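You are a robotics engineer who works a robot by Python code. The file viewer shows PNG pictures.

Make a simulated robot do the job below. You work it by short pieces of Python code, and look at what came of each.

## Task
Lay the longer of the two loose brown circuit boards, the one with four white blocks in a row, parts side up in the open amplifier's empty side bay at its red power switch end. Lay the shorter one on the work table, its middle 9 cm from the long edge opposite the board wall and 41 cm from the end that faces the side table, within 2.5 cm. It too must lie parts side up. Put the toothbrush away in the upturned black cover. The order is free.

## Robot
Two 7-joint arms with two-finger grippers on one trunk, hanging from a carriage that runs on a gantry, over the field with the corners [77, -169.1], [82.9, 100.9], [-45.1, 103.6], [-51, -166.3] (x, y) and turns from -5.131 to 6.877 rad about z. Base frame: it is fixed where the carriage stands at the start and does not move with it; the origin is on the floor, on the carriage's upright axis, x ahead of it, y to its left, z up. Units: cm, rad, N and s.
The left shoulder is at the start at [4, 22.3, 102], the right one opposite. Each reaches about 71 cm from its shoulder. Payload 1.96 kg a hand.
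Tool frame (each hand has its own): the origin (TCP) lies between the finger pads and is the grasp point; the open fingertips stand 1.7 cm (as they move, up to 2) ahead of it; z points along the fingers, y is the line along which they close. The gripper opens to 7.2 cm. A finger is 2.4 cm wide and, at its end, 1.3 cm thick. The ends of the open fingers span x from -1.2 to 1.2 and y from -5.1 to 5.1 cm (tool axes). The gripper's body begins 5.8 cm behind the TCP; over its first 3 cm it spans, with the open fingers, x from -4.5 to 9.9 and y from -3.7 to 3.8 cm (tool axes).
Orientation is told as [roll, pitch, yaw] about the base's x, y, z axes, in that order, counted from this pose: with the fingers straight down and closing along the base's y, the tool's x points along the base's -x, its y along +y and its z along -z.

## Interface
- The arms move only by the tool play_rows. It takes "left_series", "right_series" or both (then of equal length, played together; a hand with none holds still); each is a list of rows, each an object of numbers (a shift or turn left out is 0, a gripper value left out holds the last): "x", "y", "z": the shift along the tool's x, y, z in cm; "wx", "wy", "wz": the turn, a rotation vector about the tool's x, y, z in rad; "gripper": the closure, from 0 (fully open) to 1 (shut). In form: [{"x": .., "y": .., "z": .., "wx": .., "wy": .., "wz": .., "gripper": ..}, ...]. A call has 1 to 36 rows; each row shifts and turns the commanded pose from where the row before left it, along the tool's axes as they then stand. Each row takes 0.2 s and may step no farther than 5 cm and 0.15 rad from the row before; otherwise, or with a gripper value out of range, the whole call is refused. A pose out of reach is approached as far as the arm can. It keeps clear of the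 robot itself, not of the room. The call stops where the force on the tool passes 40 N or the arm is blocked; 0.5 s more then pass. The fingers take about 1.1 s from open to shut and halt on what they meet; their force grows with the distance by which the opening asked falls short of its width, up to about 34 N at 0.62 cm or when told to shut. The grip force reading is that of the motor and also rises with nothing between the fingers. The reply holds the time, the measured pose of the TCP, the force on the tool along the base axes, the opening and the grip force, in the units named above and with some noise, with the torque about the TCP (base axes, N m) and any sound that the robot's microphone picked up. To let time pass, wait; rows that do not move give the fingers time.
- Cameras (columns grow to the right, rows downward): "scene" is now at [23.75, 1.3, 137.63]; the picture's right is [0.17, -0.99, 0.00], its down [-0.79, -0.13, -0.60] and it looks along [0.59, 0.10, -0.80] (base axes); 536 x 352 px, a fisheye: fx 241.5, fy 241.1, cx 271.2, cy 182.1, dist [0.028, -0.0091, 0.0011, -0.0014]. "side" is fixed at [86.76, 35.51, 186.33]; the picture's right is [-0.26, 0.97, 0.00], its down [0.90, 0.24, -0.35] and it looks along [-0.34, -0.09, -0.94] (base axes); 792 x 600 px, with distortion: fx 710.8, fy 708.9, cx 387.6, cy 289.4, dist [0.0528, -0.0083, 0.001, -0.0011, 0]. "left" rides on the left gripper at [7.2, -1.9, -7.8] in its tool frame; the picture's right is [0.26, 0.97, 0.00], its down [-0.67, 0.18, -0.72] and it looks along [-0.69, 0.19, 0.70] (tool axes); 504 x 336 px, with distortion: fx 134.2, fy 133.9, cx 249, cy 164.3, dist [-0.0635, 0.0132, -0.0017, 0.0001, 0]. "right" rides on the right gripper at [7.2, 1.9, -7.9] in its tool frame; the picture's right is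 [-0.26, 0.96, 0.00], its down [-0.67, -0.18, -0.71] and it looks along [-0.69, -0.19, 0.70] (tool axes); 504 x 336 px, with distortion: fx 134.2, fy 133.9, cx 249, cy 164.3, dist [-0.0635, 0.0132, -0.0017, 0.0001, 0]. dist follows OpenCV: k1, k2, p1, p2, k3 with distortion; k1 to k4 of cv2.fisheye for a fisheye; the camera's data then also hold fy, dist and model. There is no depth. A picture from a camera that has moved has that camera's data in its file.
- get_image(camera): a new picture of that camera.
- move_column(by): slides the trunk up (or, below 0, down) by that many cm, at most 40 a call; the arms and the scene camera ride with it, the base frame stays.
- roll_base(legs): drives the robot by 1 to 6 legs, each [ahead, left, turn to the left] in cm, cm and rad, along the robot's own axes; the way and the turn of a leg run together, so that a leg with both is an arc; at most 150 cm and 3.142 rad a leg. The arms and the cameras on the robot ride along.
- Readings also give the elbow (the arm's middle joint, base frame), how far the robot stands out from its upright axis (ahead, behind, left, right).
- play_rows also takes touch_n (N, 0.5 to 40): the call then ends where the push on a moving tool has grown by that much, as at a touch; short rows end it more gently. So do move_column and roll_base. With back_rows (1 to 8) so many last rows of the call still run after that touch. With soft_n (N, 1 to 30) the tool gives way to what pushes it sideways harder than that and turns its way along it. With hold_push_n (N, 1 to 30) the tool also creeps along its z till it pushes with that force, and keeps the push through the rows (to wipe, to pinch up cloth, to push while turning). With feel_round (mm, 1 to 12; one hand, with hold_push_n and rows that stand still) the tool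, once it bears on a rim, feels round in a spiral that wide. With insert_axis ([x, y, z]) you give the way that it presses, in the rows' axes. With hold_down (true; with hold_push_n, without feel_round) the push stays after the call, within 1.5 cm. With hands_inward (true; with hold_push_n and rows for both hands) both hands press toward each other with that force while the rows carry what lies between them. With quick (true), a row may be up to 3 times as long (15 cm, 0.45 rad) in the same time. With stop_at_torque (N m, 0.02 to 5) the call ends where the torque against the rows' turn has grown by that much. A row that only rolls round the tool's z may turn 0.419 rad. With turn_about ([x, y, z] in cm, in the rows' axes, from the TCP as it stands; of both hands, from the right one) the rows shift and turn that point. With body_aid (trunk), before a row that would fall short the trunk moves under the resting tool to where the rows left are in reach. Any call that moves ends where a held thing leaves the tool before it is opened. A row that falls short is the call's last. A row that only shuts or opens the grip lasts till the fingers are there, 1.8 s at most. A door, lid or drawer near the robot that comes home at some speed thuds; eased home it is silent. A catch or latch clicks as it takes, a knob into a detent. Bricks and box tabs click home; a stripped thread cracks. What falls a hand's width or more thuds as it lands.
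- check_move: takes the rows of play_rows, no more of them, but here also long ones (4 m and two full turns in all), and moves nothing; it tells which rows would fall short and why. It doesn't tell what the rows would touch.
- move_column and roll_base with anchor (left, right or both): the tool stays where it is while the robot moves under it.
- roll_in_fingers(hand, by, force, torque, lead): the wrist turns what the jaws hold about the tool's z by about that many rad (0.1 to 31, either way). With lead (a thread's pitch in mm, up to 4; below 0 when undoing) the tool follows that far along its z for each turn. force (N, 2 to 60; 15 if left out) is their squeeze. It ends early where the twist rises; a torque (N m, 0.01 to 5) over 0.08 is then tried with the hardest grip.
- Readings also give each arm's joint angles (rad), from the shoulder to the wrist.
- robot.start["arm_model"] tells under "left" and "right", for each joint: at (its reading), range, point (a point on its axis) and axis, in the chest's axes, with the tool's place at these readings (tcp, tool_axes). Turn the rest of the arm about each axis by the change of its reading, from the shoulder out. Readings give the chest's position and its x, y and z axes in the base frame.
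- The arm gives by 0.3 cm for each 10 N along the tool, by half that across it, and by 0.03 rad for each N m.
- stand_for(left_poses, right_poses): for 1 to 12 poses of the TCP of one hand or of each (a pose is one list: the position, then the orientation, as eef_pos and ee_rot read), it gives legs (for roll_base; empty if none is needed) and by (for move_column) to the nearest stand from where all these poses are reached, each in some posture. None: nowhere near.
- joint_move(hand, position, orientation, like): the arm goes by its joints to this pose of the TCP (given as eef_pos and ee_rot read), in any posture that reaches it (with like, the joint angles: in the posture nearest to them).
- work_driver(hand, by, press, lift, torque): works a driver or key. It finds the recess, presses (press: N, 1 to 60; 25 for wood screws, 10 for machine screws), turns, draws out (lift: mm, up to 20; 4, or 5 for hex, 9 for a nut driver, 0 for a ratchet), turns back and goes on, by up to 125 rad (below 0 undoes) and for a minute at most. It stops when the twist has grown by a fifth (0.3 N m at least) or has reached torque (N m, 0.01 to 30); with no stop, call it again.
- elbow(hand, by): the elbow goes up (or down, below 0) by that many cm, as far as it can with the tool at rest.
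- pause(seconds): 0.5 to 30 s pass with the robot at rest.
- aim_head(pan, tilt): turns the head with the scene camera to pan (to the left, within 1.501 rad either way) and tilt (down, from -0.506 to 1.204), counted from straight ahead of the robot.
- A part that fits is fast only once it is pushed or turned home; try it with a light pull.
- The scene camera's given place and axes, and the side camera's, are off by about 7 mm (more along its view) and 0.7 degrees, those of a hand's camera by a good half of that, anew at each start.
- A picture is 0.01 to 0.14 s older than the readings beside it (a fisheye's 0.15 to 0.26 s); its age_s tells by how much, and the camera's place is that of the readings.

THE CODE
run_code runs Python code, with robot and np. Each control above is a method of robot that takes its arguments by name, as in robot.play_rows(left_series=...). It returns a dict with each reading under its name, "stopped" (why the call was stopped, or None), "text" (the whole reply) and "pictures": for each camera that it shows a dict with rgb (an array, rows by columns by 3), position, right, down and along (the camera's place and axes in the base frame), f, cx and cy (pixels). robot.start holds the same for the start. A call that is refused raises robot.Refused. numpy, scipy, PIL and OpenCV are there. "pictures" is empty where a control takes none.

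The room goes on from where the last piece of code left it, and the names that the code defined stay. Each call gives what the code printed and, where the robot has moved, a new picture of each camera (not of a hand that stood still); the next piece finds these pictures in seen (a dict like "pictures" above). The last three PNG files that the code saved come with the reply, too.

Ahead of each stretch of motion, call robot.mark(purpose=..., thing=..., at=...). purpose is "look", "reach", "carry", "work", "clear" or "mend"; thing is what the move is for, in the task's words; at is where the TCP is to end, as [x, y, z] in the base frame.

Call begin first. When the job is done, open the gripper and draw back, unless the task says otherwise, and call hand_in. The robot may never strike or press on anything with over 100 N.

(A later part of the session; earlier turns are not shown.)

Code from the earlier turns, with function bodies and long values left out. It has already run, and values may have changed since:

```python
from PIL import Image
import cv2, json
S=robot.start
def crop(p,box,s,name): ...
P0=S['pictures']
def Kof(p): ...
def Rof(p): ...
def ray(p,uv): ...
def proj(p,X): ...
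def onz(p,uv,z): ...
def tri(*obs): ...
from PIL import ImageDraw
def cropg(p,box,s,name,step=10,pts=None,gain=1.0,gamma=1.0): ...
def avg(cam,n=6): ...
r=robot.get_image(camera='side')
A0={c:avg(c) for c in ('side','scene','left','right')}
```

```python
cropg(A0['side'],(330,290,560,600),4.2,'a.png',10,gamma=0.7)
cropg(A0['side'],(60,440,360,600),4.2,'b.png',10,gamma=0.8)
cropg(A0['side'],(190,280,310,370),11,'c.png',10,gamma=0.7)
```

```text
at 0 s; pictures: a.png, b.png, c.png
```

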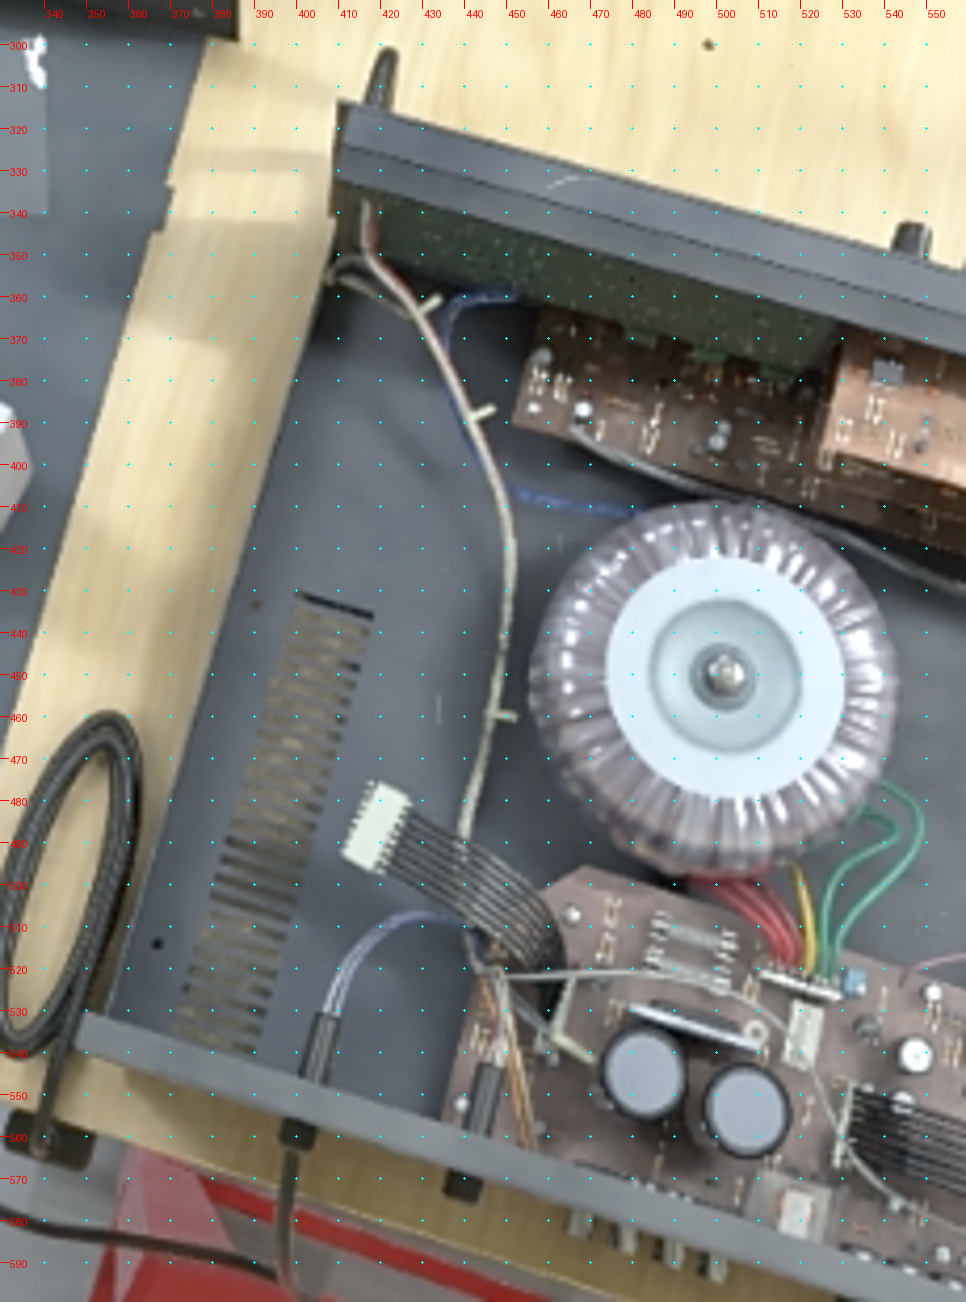

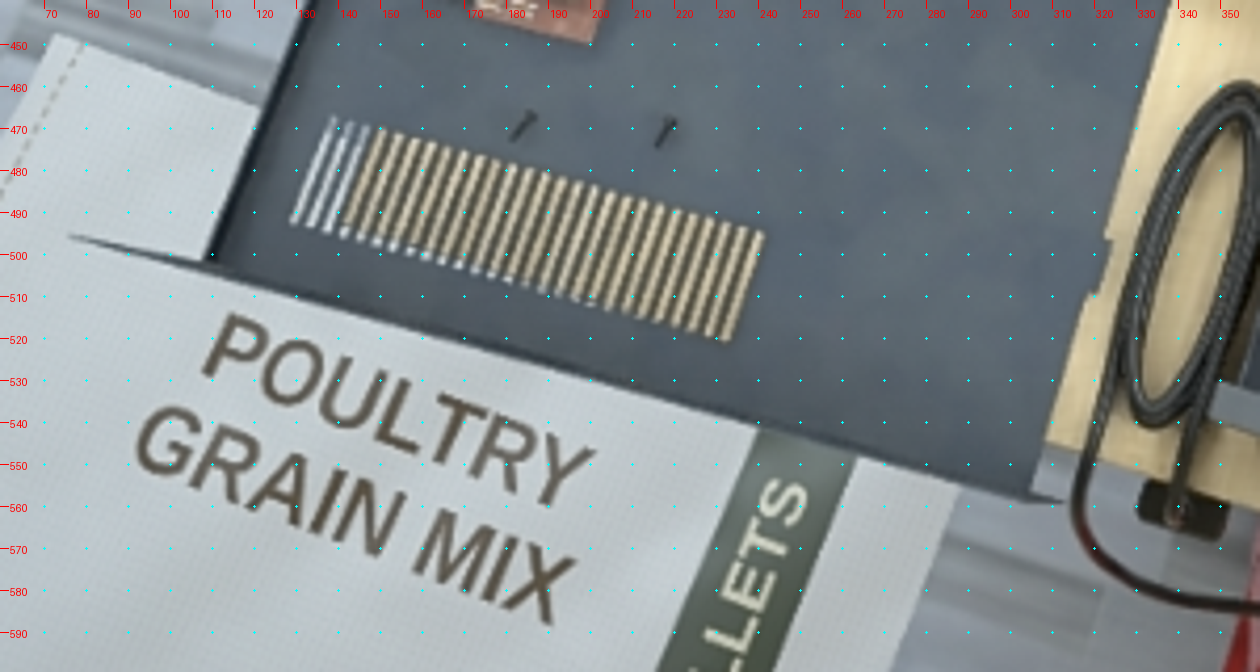

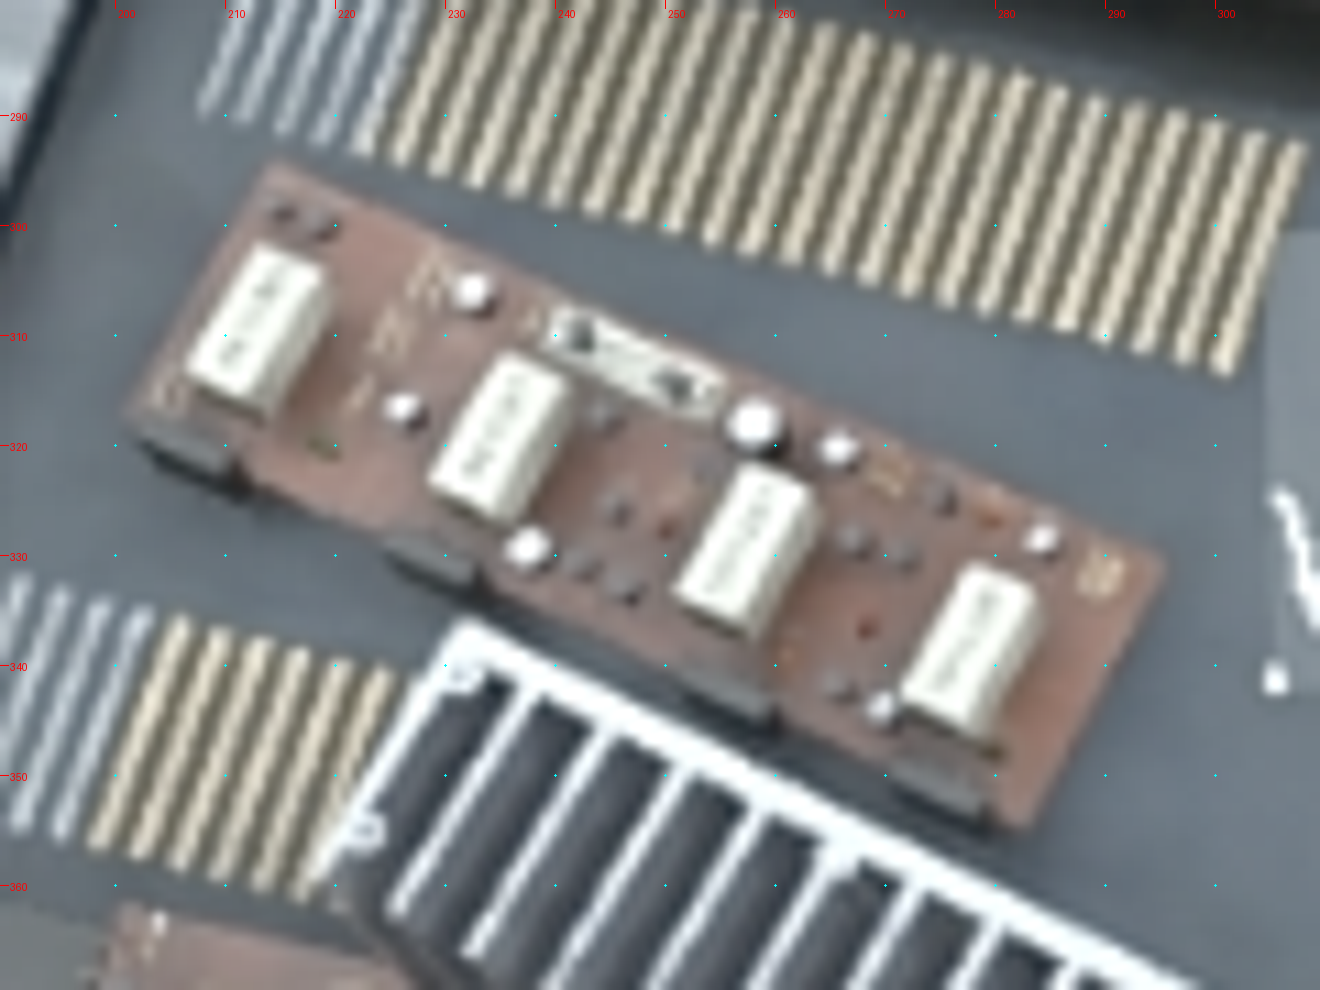

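```python
from scipy.optimize import least_squares
from scipy.spatial.transform import Rotation as Ro
OBS={
'tcorner':dict(side=(264.3,188.3),scene=(292.4,312.1),right=(268,41)),
'bit':dict(side=(405.1,271.5),scene=(193.9,258.6),left=(232.4,70.4),right=(408.3,54.3)),
'cov_nb+':dict(side=(386.3,299.3),scene=(205.9,241.6),left=(221.3,93.7),right=(386.5,86.7)),
'cov_nt+':dict(side=(386.3,271.7),scene=(193.6,221.5),left=(214.3,115.3)),
'cov_nt-':dict(side=(188.5,222.7),scene=(327,242.6),right=(262.8,144.8)),
'cov_nb-':dict(scene=(314.2,258.9),right=(259.5,116.8)),
'cov_ft-':dict(side=(75.7,495.7),scene=(329.5,122.2),left=(123.2,198.1)),
'cov_ft+':dict(scene=(236.6,111.9),right=(360.7,210.2)),
'hs_nt-':dict(side=(232,335.9),scene=(284.2,186.4),left=(134.3,148.4)),
'hs_nt+':dict(side=(332.2,387.3),scene=(227.8,168.1),right=(371.7,170)),
'tb_j':dict(side=(369.1,243.7),scene=(215.2,275.4),left=(200.9,43.2),right=(378,45.3)),
'tb_e':dict(side=(416.7,259.3),scene=(186.9,265.8),left=(240.6,60),right=(428.3,33.5)),
'bolt':dict(side=(501.9,450),scene=(156.4,159.5),left=(276.3,177.8),right=(466.5,151)),
'conn':dict(side=(419,486.2),scene=(192.8,148.2),left=(242.9,184.1),right=(401.8,171.5)),
'speck':dict(side=(498.1,300.2),scene=(146,243.3),left=(293.5,93.5)),
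'b1':dict(side=(212.4,308.4),scene=(304.9,223.3)),
'b2':dict(side=(234.3,318.4),scene=(290.9,219)),
'b3':dict(side=(256.6,328.6),scene=(277.4,214.7)),
'b4':dict(side=(277.2,338),scene=(264.9,210.9)),
'c1':dict(side=(214.2,294),scene=(307.4,235.5),left=(113.7,93.7)),
'c2':dict(side=(295.7,330),scene=(256.4,219.6),left=(173.3,114.7)),
'c3':dict(side=(282.7,355.1),left=(172.7,128.3)),
'c4':dict(side=(200.4,317),scene=(311.2,221.5)),
's1':dict(side=(200.4,361.7),scene=(304.6,200.4)),
's2':dict(side=(227.3,367.7),scene=(288.9,199.4)),
's3':dict(side=(200.2,449.9),scene=(292.9,165.6)),
'amp_rt':dict(side=(349.7,530.5),scene=(219,115.5),right=(381.2,207.2)),
'amp_ft':dict(side=(410,313.3),left=(233.5,150.7),scene=(180,191.9)),
}
def adj(p,c):
    # c: 3 shifts (camera axes, cm), 3 turns (camera axes)
    R=Rof(p); q=dict(p); q['position']=np.array(p['position'])+R@c[:3]
    R2=R@Ro.from_rotvec(c[3:]).as_matrix(); q['right'],q['down'],q['along']=R2.T; return q
CAMS=['side','scene','left','right']
VIEWS={c:(c,A0[c]) for c in CAMS}
def bundle(OBS,VIEWS,extra=None,verbose=True):
    names=list(OBS); X0=np.array([tri(*[(VIEWS[v][1],uv) for v,uv in OBS[n].items()])[0] for n in names])
    def res(x):
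        C={c:x[6*i:6*i+6] for i,c in enumerate(CAMS)}; X=x[24:].reshape(-1,3); r=[]
        V={v:adj(p,C[c]) for v,(c,p) in VIEWS.items()}
        for i,n in enumerate(names):
            for v,uv in OBS[n].items(): r+=list((proj(V[v],X[i])[0]-uv)/0.6)
        for c in CAMS:
            k=1 if c in('side','scene') else .55
            r+=list(C[c][:3]/(np.array([.45,.45,.7])*k))+list(C[c][3:]/(0.008*k))
        if extra: r+=extra(dict(zip(names,X)))
        return np.array(r)
    s=least_squares(res,np.r_[np.zeros(24),X0.ravel()],loss='soft_l1',f_scale=1.5)
    C={c:s.x[6*i:6*i+6] for i,c in enumerate(CAMS)}; X=dict(zip(names,s.x[24:].reshape(-1,3)))
    V={v:adj(p,C[c]) for v,(c,p) in VIEWS.items()}
    if verbose:
        for c in CAMS: print(c,C[c][:3],np.degrees(C[c][3:]))
        for n in names: print(n,X[n],{v:round(float(np.linalg.norm(proj(V[v],X[n])[0]-uv)),1) for v,uv in OBS[n].items()})
    return C,X,V
def ex(X): return [(X['tcorner'][2]-X['speck'][2]+.1)/.15,(X['tcorner'][2]-X['cov_nb+'][2])/.15,(X['tcorner'][2]-X['cov_nb-'][2])/.15,(X['cov_nt+'][2]-X['cov_nt-'][2])/.15,(X['cov_ft-'][2]-X['cov_nt-'][2])/.15,(X['cov_ft+'][2]-X['cov_nt-'][2])/.15,(X['hs_nt+'][2]-X['hs_nt-'][2])/.15]+list((X['cov_nt+'][:2]-X['cov_nb+'][:2])/.15)
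CC,X,V=bundle(OBS,VIEWS,ex)
```

```text
side [-0.06 -0.1  -0.06] [0.39 0.02 0.12]
scene [-0.22  0.37  1.37] [-0.61  0.2  -0.11]
left [ 0.16 -0.01 -0.1 ] [-0.1   0.22  0.29]
right [-0.14  0.21  0.1 ] [-0.21  0.02 -0.02]
tcorner [31.06 -2.81 71.89] {'side': 0.3, 'scene': 0.6, 'right': 0.3}
bit [40.43 26.06 71.97] {'side': 0.3, 'scene': 0.3, 'left': 0.1, 'right': 0.3}
cov_nb+ [46.31 24.27 72.  ] {'side': 0.4, 'scene': 0.4, 'left': 0.7, 'right': 0.3}
cov_nt+ [46.34 24.37 84.74] {'side': 0.3, 'scene': 0.2, 'left': 1.1}
cov_nt- [46.37 -7.95 84.77] {'side': 0.5, 'scene': 0.1, 'right': 0.6}
cov_nb- [46.52 -7.47 71.88] {'scene': 1.6, 'right': 1.3}
cov_ft- [89.2  -7.8  84.75] {'side': 0.2, 'scene': 0.3, 'left': 0.4}
cov_ft+ [89.12 24.44 84.75] {'scene': 0.1, 'right': 0.1}
hs_nt- [61.84  4.17 82.72] {'side': 0.4, 'scene': 0.2, 'left': 0.7}
hs_nt+ [65.52 21.18 82.64] {'side': 0.1, 'scene': 0.5, 'right': 0.7}
tb_j [37.03 18.68 72.5 ] {'side': 0.4, 'scene': 0.2, 'left': 0.3, 'right': 0.2}
tb_e [37.82 27.46 72.27] {'side': 0.4, 'scene': 0.2, 'left': 0.2, 'right': 0.1}
bolt [67.41 47.68 79.93] {'side': 0.5, 'scene': 0.3, 'left': 0.7, 'right': 0.6}
conn [75.48 37.15 78.49] {'side': 0.0, 'scene': 0.3, 'left': 0.4, 'right': 0.3}
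speck [41.37 42.8  71.95] {'side': 0.2, 'scene': 0.3, 'left': 0.1}
b1 [56.06 -3.13 74.07] {'side': 0.0, 'scene': 0.0}
b2 [56.8   1.   74.14] {'side': 0.1, 'scene': 0.1}
b3 [57.54  5.13 74.14] {'side': 0.1, 'scene': 0.1}
b4 [58.21  8.92 74.12] {'side': 0.0, 'scene': 0.0}
c1 [53.09 -4.3  72.48] {'side': 0.1, 'scene': 0.2, 'left': 0.1}
c2 [55.66 11.07 72.48] {'side': 0.1, 'scene': 0.3, 'left': 0.3}
c3 [60.39 10.37 72.58] {'side': 0.0, 'left': 0.0}
c4 [57.64 -5.02 72.67] {'side': 0.1, 'scene': 0.1}
s1 [64.88 -2.4  72.34] {'side': 0.1, 'scene': 0.2}
s2 [64.67  2.23 72.2 ] {'side': 0.3, 'scene': 0.8}
s3 [78.33  2.71 72.46] {'side': 0.1, 'scene': 0.2}
amp_rt [84.2  29.43 86.4 ] {'side': 0.7, 'scene': 0.9, 'right': 1.1}
amp_ft [52.69 29.74 86.84] {'side': 0.4, 'left': 0.4, 'scene': 0.6}
at 0 s; pictures: none, as the robot has not moved
```

```python
def ortho(p,z,xr,yr,s,name,gamma=0.75,polys=(),step=2):
    # picture: up = +x, left = +y
    xs=np.arange(xr[1],xr[0],-1/s); ys=np.arange(yr[1],yr[0],-1/s)
    G=np.stack([np.repeat(xs,len(ys)),np.tile(ys,len(xs)),np.full(len(xs)*len(ys),z)],1)
    uv=proj(p,G).reshape(len(xs),len(ys),2).astype(np.float32)
    a=cv2.remap(p['rgb'],uv[...,0],uv[...,1],cv2.INTER_CUBIC); a=(255*(a/255.)**gamma).astype(np.uint8)
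    im=Image.fromarray(a); d=ImageDraw.Draw(im)
    T=lambda x,y:((yr[1]-y)*s,(xr[1]-x)*s)
    for x in range(int(np.ceil(xr[0]/step))*step,int(xr[1])+1,step):
        d.text((2,T(x,0)[1]-5),str(x),fill=(255,0,0))
        for y in range(int(np.ceil(yr[0]/step))*step,int(yr[1])+1,step):
            u,v=T(x,y); d.line([(u-2,v),(u+2,v)],fill=(0,255,255)); d.line([(u,v-2),(u,v+2)],fill=(0,255,255))
    for y in range(int(np.ceil(yr[0]/step))*step,int(yr[1])+1,step): d.text((T(0,y)[0]-5,2),str(y),fill=(255,0,0))
    for pl in polys: d.line([T(q[0],q[1]) for q in list(pl)+[pl[0]]],fill=(0,255,0))
    im.save(name)
ortho(V['side'],72.5,(44,92),(-10,28),26,'a.png')
ortho(V['side'],73.8,(48,90),(24,56),28,'b.png')
ortho(V['scene'],72.5,(28,92),(-10,56),19,'c.png')
# table edges
def edgefit(p,pts,z=71.95):
    return np.array([onz(p,q,z) for q in pts])
im=A0['side']['rgb'].astype(float); yel=im[...,0]-im[...,2]
E=[]
for u in list(range(270,460,10))+list(range(480,540,10)):
    v0=int(188.3+(u-264.3)*0.256); col=yel[v0-8:v0+9,u]; th=(col[:3].mean()+col[-3:].mean())/2
    i=np.argmax(col>th); E.append((u,v0-8+i-1+(th-col[i-1])/(col[i]-col[i-1])))
E=edgefit(V['side'],E); print(E[:,:2].T); print(np.polyfit(E[:,1],E[:,0],1)*[100,1])
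E2=[]
for v in range(192,234,5):
    u0=int(264.3-(v-188.3)*0.39); row=yel[v,u0-7:u0+8]; th=(row[:3].mean()+row[-3:].mean())/2
    i=np.argmax(row>th); E2.append((u0-7+i-1+(th-row[i-1])/(row[i]-row[i-1]),v))
print(edgefit(V['side'],E2)[:,:2].T)
print(onz(V['side'],(791,324),71.95),onz(V['side'],(147,471),71.95),onz(V['side'],(308,544),71.95))
```

```text
[[31.05 31.08 31.14 31.16 31.26 31.29 31.36 31.38 31.43 31.48 31.51 31.57 31.6  31.64 31.64 31.68 31.75 31.78 31.84 31.96 32.01 32.01 31.92 32.1  32.09]
 [-1.71  0.2   2.12  4.02  5.95  7.84  9.75 11.63 13.52 15.4  17.28 19.15 21.02 22.88 24.73 26.58 28.43 30.26 32.1  37.57 39.38 41.18 42.95 44.77 46.54]]
[ 2.16 31.12]
[[31.93 33.   34.05 35.1  36.15 37.21 38.25 39.29 40.32]
 [-2.72 -2.75 -2.76 -2.74 -2.78 -2.84 -2.89 -2.92 -2.97]]
[32.87 90.66 71.95] [83.39 -4.25 71.95] [87.23 23.14 71.95]
at 0 s; pictures: a.png, b.png, c.png
```

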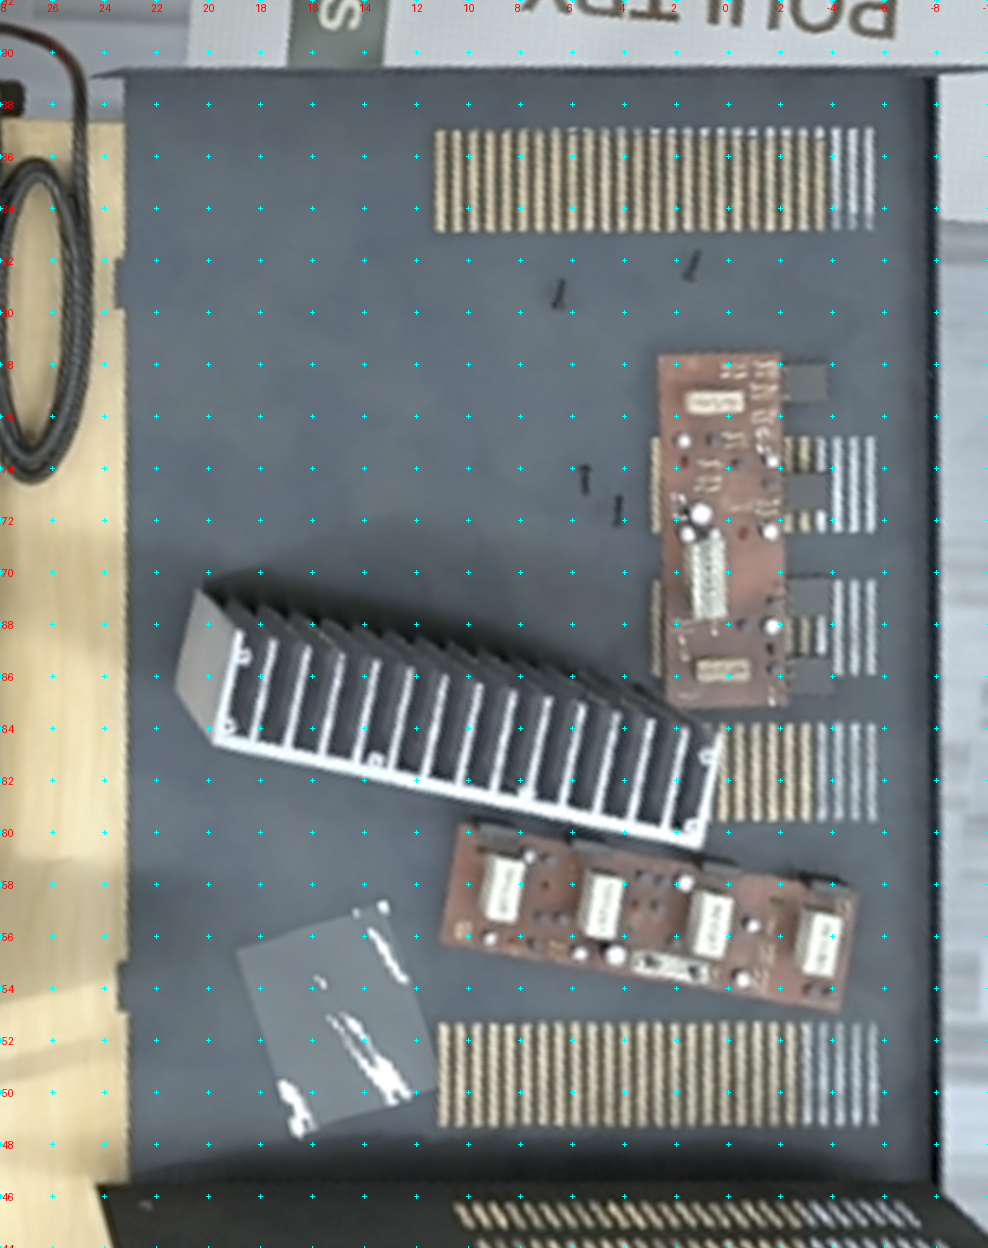

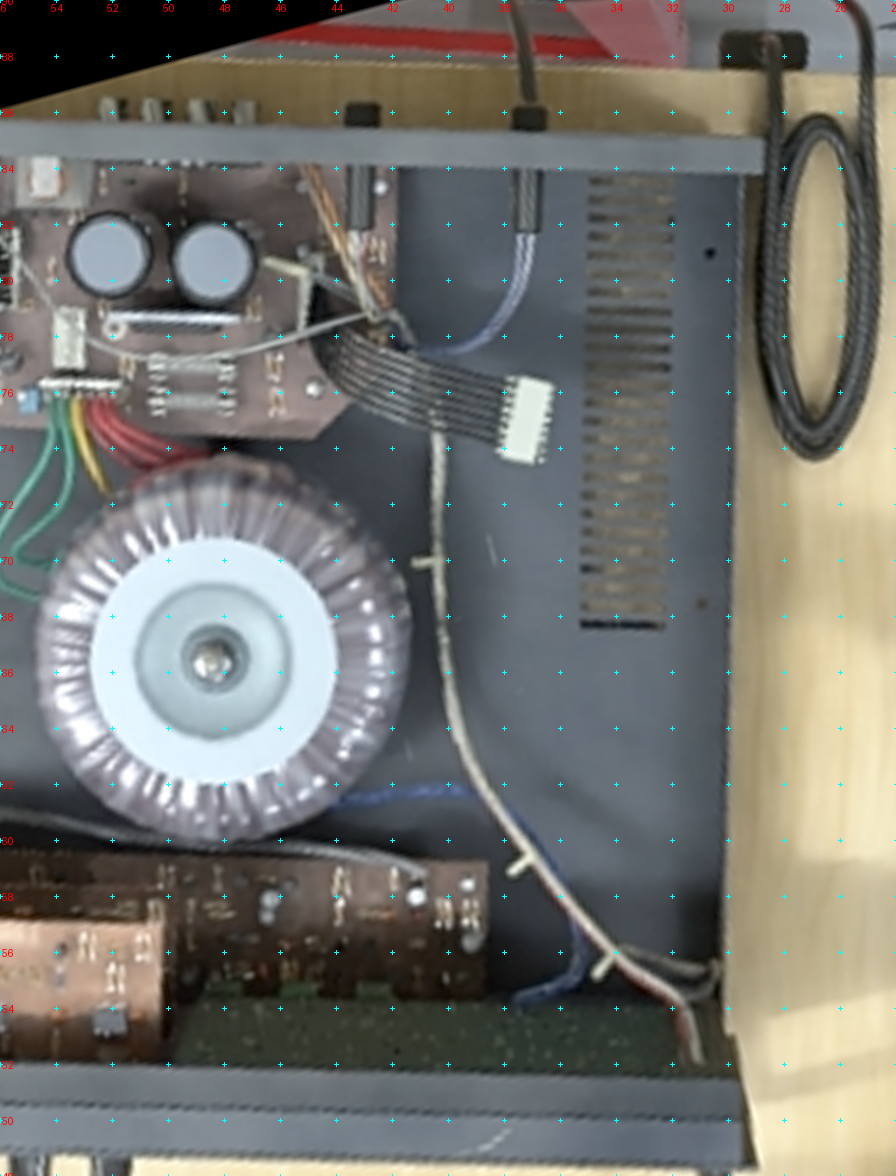

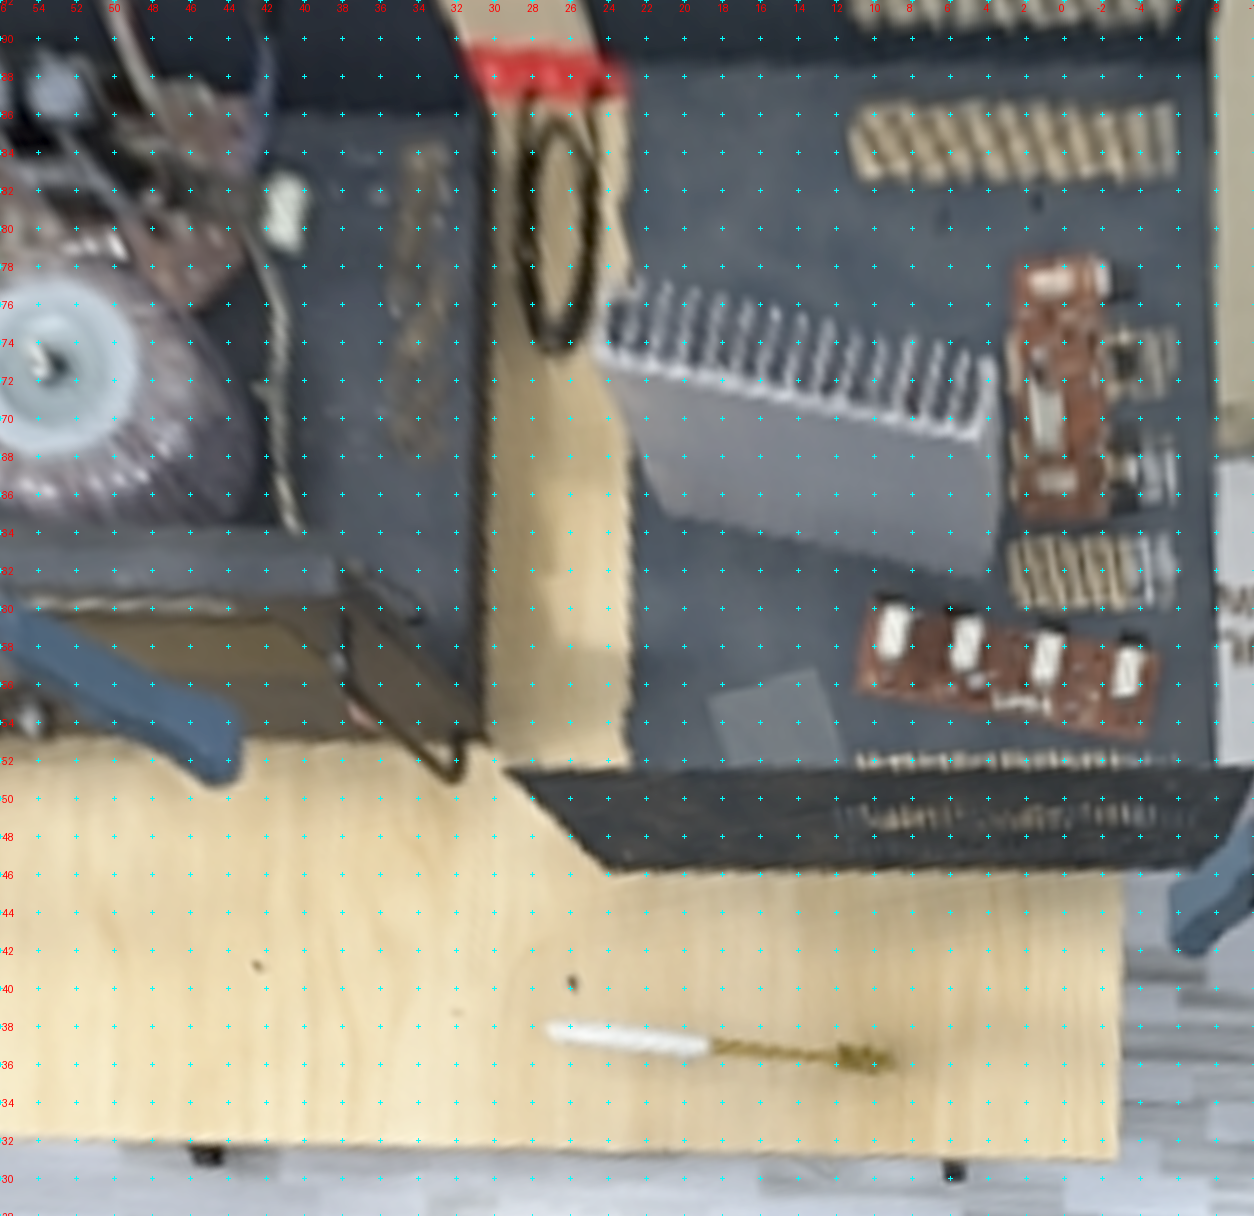

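```python
cropg(A0['side'],(110,20,250,150),8,'a.png',10,gamma=0.7)
cropg(A0['scene'],(70,130,180,235),10,'b.png',10,gamma=0.7)
cropg(A0['right'],(160,100,370,250),6,'c.png',10,gamma=0.6)
```

```text
at 0 s; pictures: a.png, b.png, c.png
```

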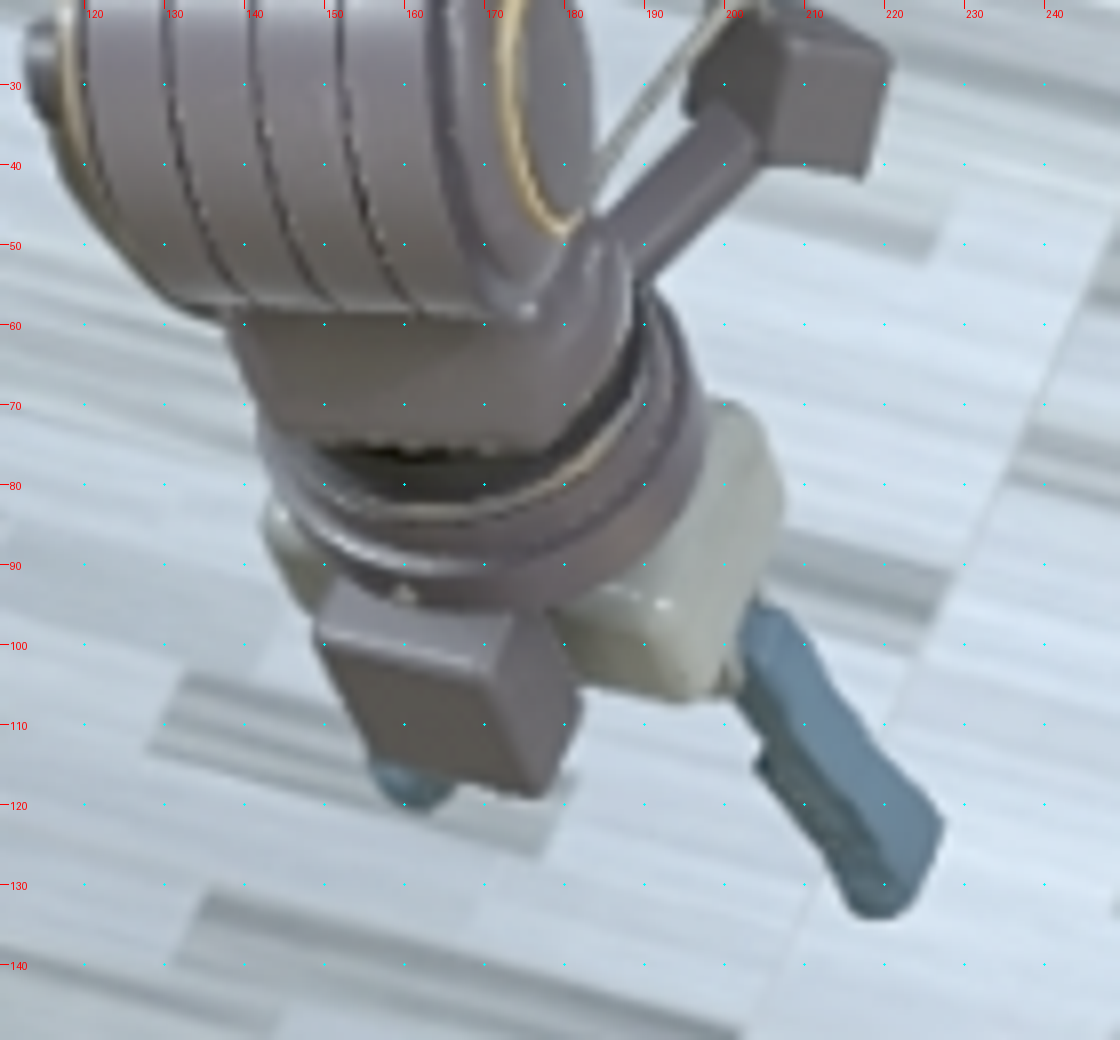

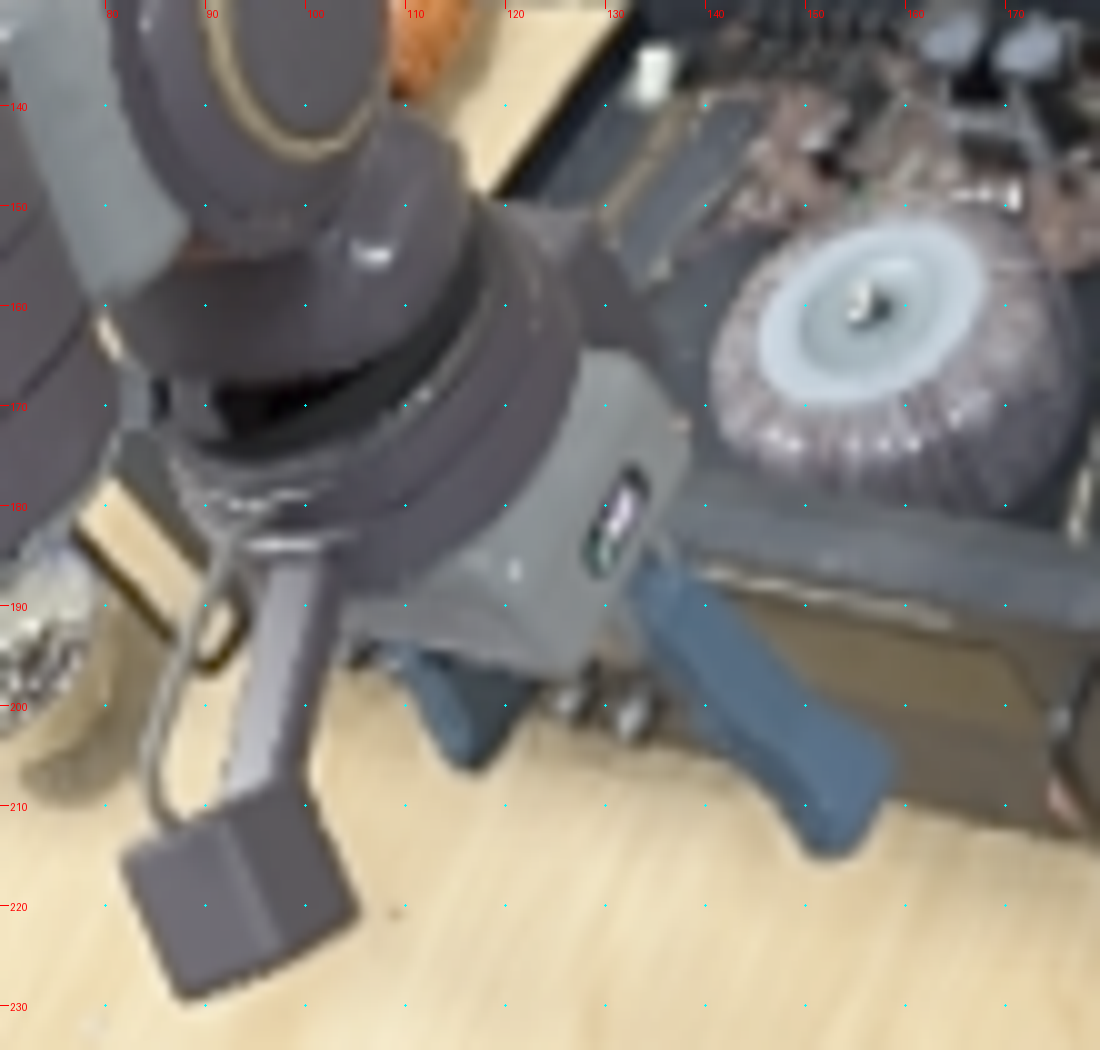

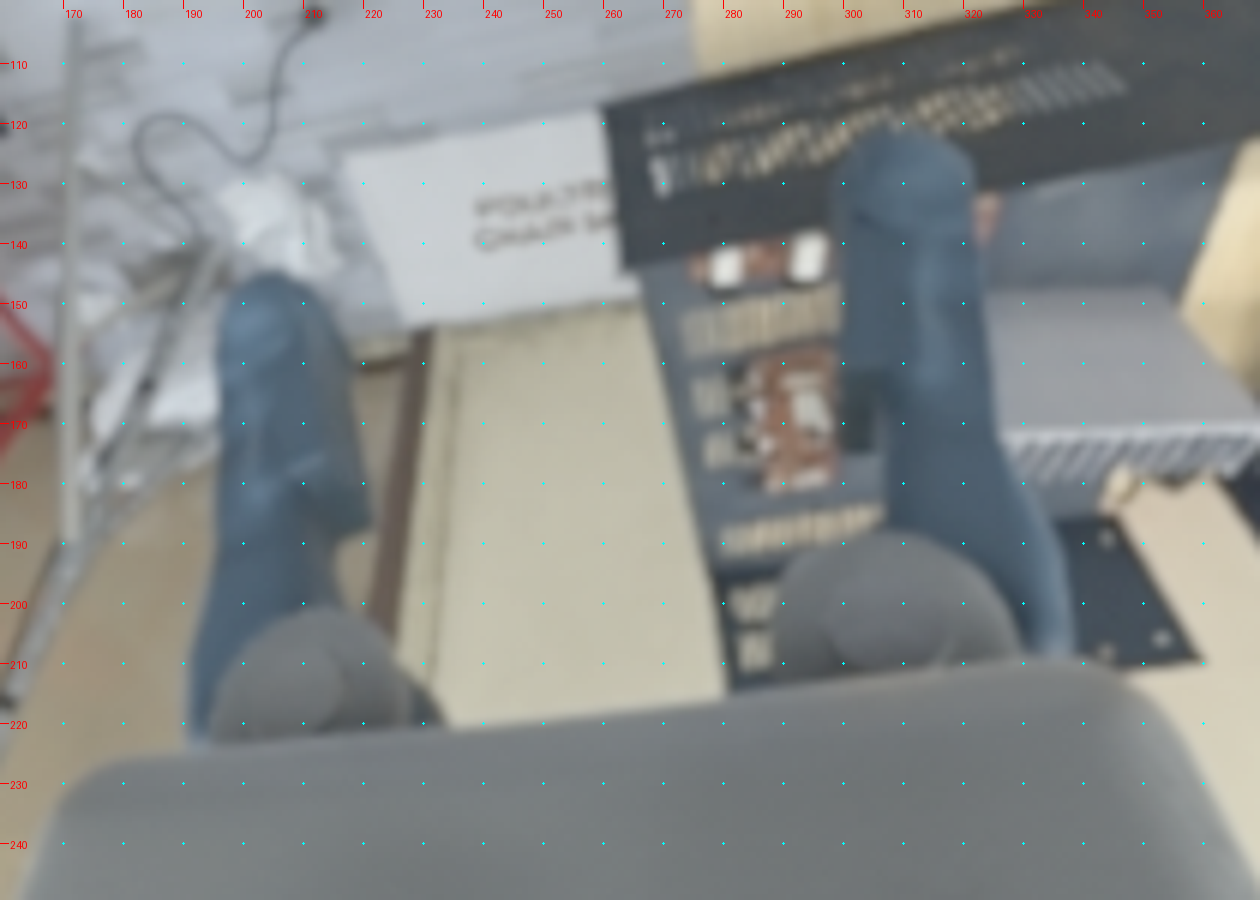

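```python
R0=np.diag([-1.,1,-1])
def Rtool(rpy): return Ro.from_euler('xyz',rpy).as_matrix()@R0
def rpy_of(R): return Ro.from_matrix(R@R0.T).as_euler('xyz')
def toolview(p,pos,rpy,xpl,name,s=60):
    ys=np.arange(-7,7,1/s); zs=np.arange(-7,4,1/s)
    G=np.stack([np.full(len(ys)*len(zs),xpl),np.tile(ys,len(zs)),np.repeat(zs,len(ys))],1)
    W=G@Rtool(rpy).T+np.array(pos)
    uv=proj(p,W).reshape(len(zs),len(ys),2).astype(np.float32)
    a=cv2.remap(p['rgb'],uv[...,0],uv[...,1],cv2.INTER_CUBIC); a=(255*(a/255.)**.6).astype(np.uint8)
    im=Image.fromarray(a); d=ImageDraw.Draw(im)
    for y in range(-7,8):
        d.text(((y+7)*s,0),str(y),fill=(255,0,0))
        for z in range(-7,5):
            u,v=(y+7)*s,(z+7)*s; d.line([(u-2,v),(u+2,v)],fill=(255,0,0)); d.line([(u,v-2),(u,v+2)],fill=(255,0,0))
    for z in range(-7,5): d.text((0,(z+7)*s),str(z),fill=(255,0,0))
    im.save(name)
toolview(V['right'],S['right_eef_pos'],S['right_ee_rot'],0.9,'a.png')
cropg(A0['scene'],(160,125,230,225),12,'b.png',5,gamma=0.55)
cropg(A0['right'],(355,95,455,195),12,'c.png',5,gamma=0.55)
```

```text
at 0 s; pictures: a.png, b.png, c.png
```

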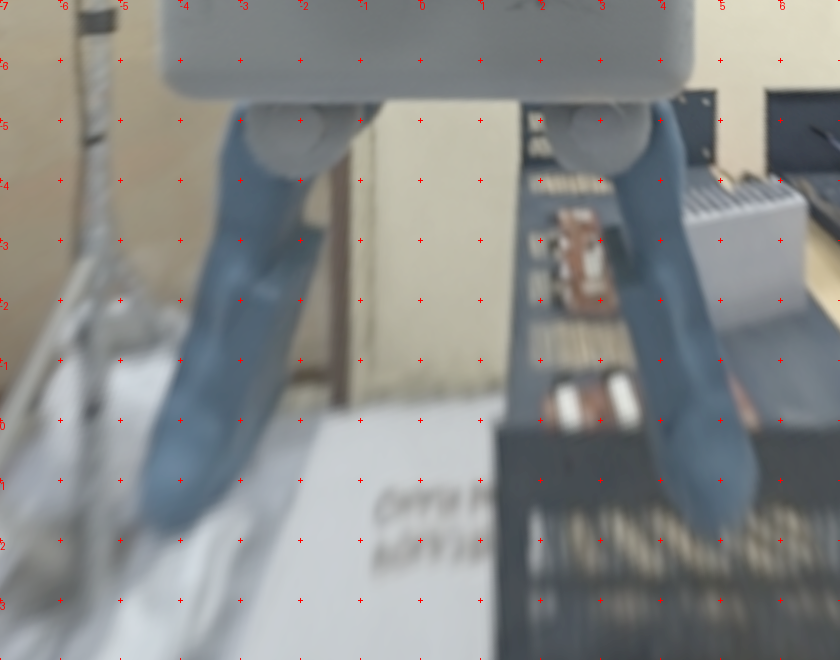

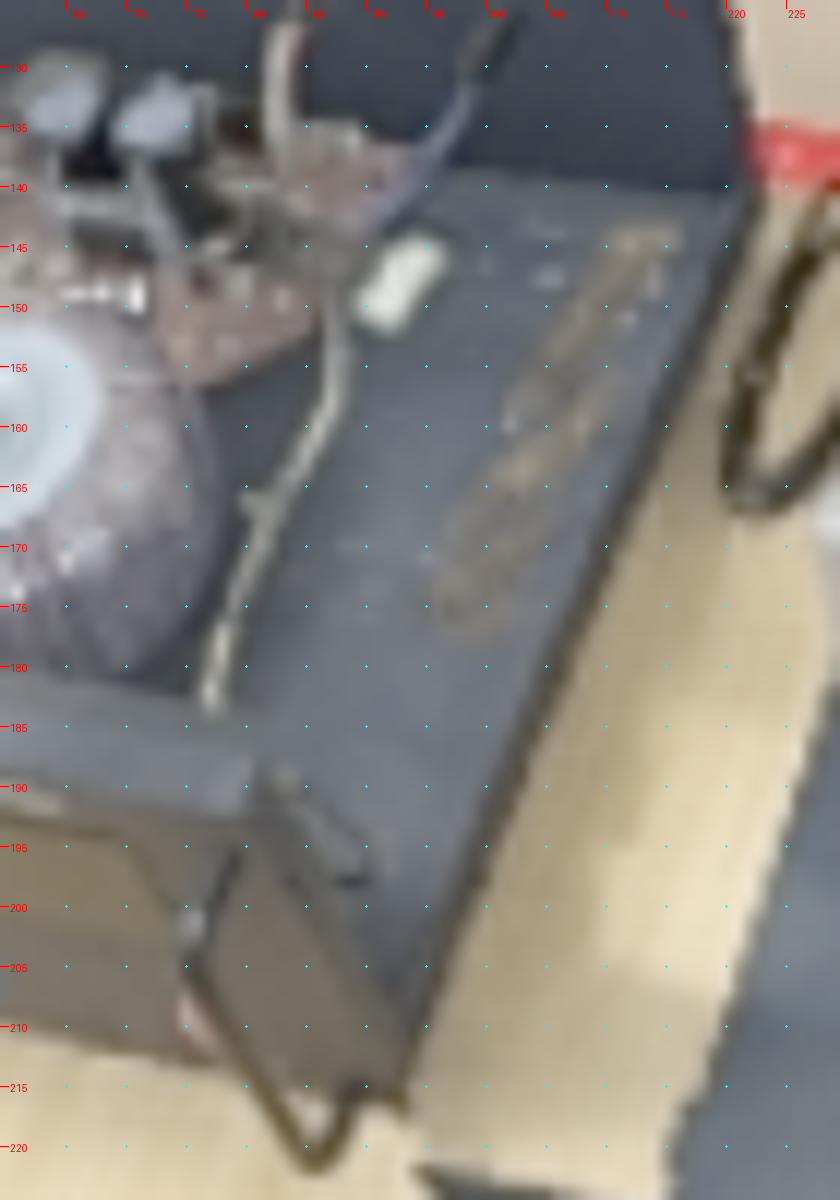

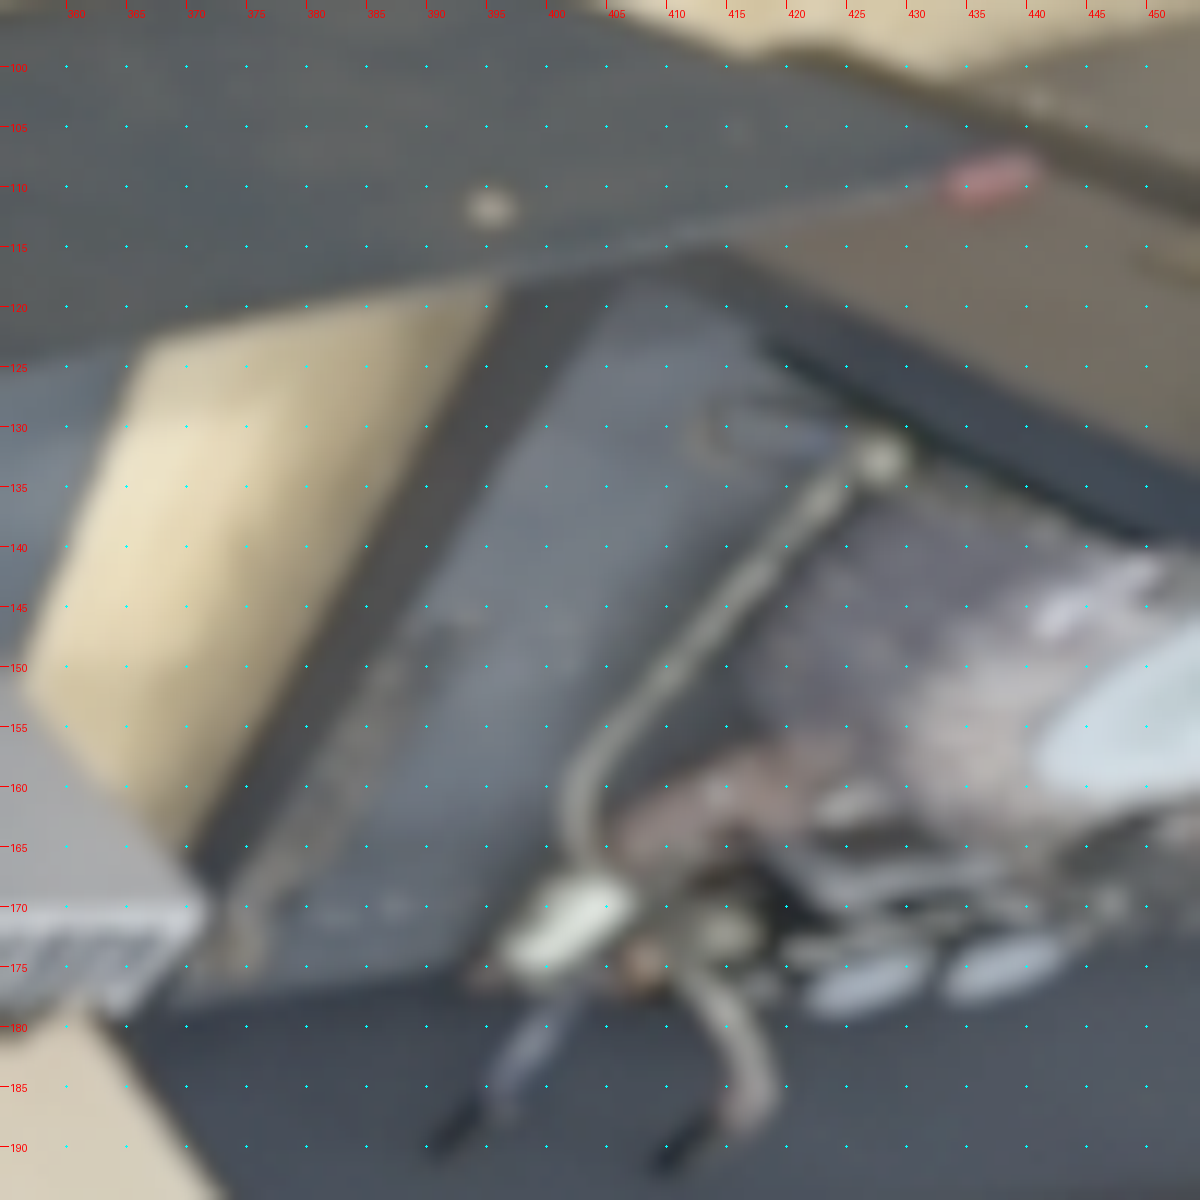

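```python
TP={'left':np.array([40.16,29.63,102.2]),'right':np.array([35.98,-7.82,99.45])}
toolview(A0['left'],TP['left'],[0,0,0],0.9,'a.png',80)
toolview(A0['right'],TP['right'],[0,0,0],0.9,'b.png',80)
cropg(A0['side'],(385,130,495,225),10,'c.png',10,gamma=0.7,pts=proj(V['side'],np.array([[x,y,z] for x in(-1.2,1.2) for y,z in((-5.1,.9),(5.1,.9),(-4.4,1.7),(4.4,1.7))])@R0.T+TP['left']))
for h in TP: print(h,(A0[h]['position']-TP[h])@R0)
print(tri((V['side'],(445,459.5)),(V['scene'],(181.3,166.7))))
print(tri((V['side'],(441.5,389)),(V['right'],(427.5,132.8))))
print(tri((V['side'],(407.5,356)),(V['right'],(413,131)),(V['scene'],(190,196))))
def ony(p,uv,y):
    o,d=ray(p,uv); return o+d*(y-o[1])/d[1]
def onx(p,uv,x):
    o,d=ray(p,uv); return o+d*(x-o[0])/d[0]
print('lip',ony(V['right'],(396,119),30.2),ony(V['right'],(370.5,165),29.8),ony(V['right'],(405,121),30.2),ony(V['right'],(390,143),30.05))
print('floor',onx(V['right'],(380,177),85.4),onx(V['scene'],(210,139.8),85.4))
```

```text
left [ 7.07 -1.81 -7.78]
right [ 7.3   1.95 -7.78]
(array([70.02, 40.35, 74.53]), [0.3, 0.3])
(array([60.15, 37.02, 76.92]), [0.05, 0.05])
(array([56.8 , 30.73, 78.52]), [0.15, 0.11, 0.24])
lip [56.2  30.2  72.93] [75.59 29.8  73.19] [55.41 30.2  75.56] [63.19 30.05 75.24]
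floor [85.4  37.11 73.17] [85.4  35.32 73.18]
at 0 s; pictures: a.png, b.png, c.png
```

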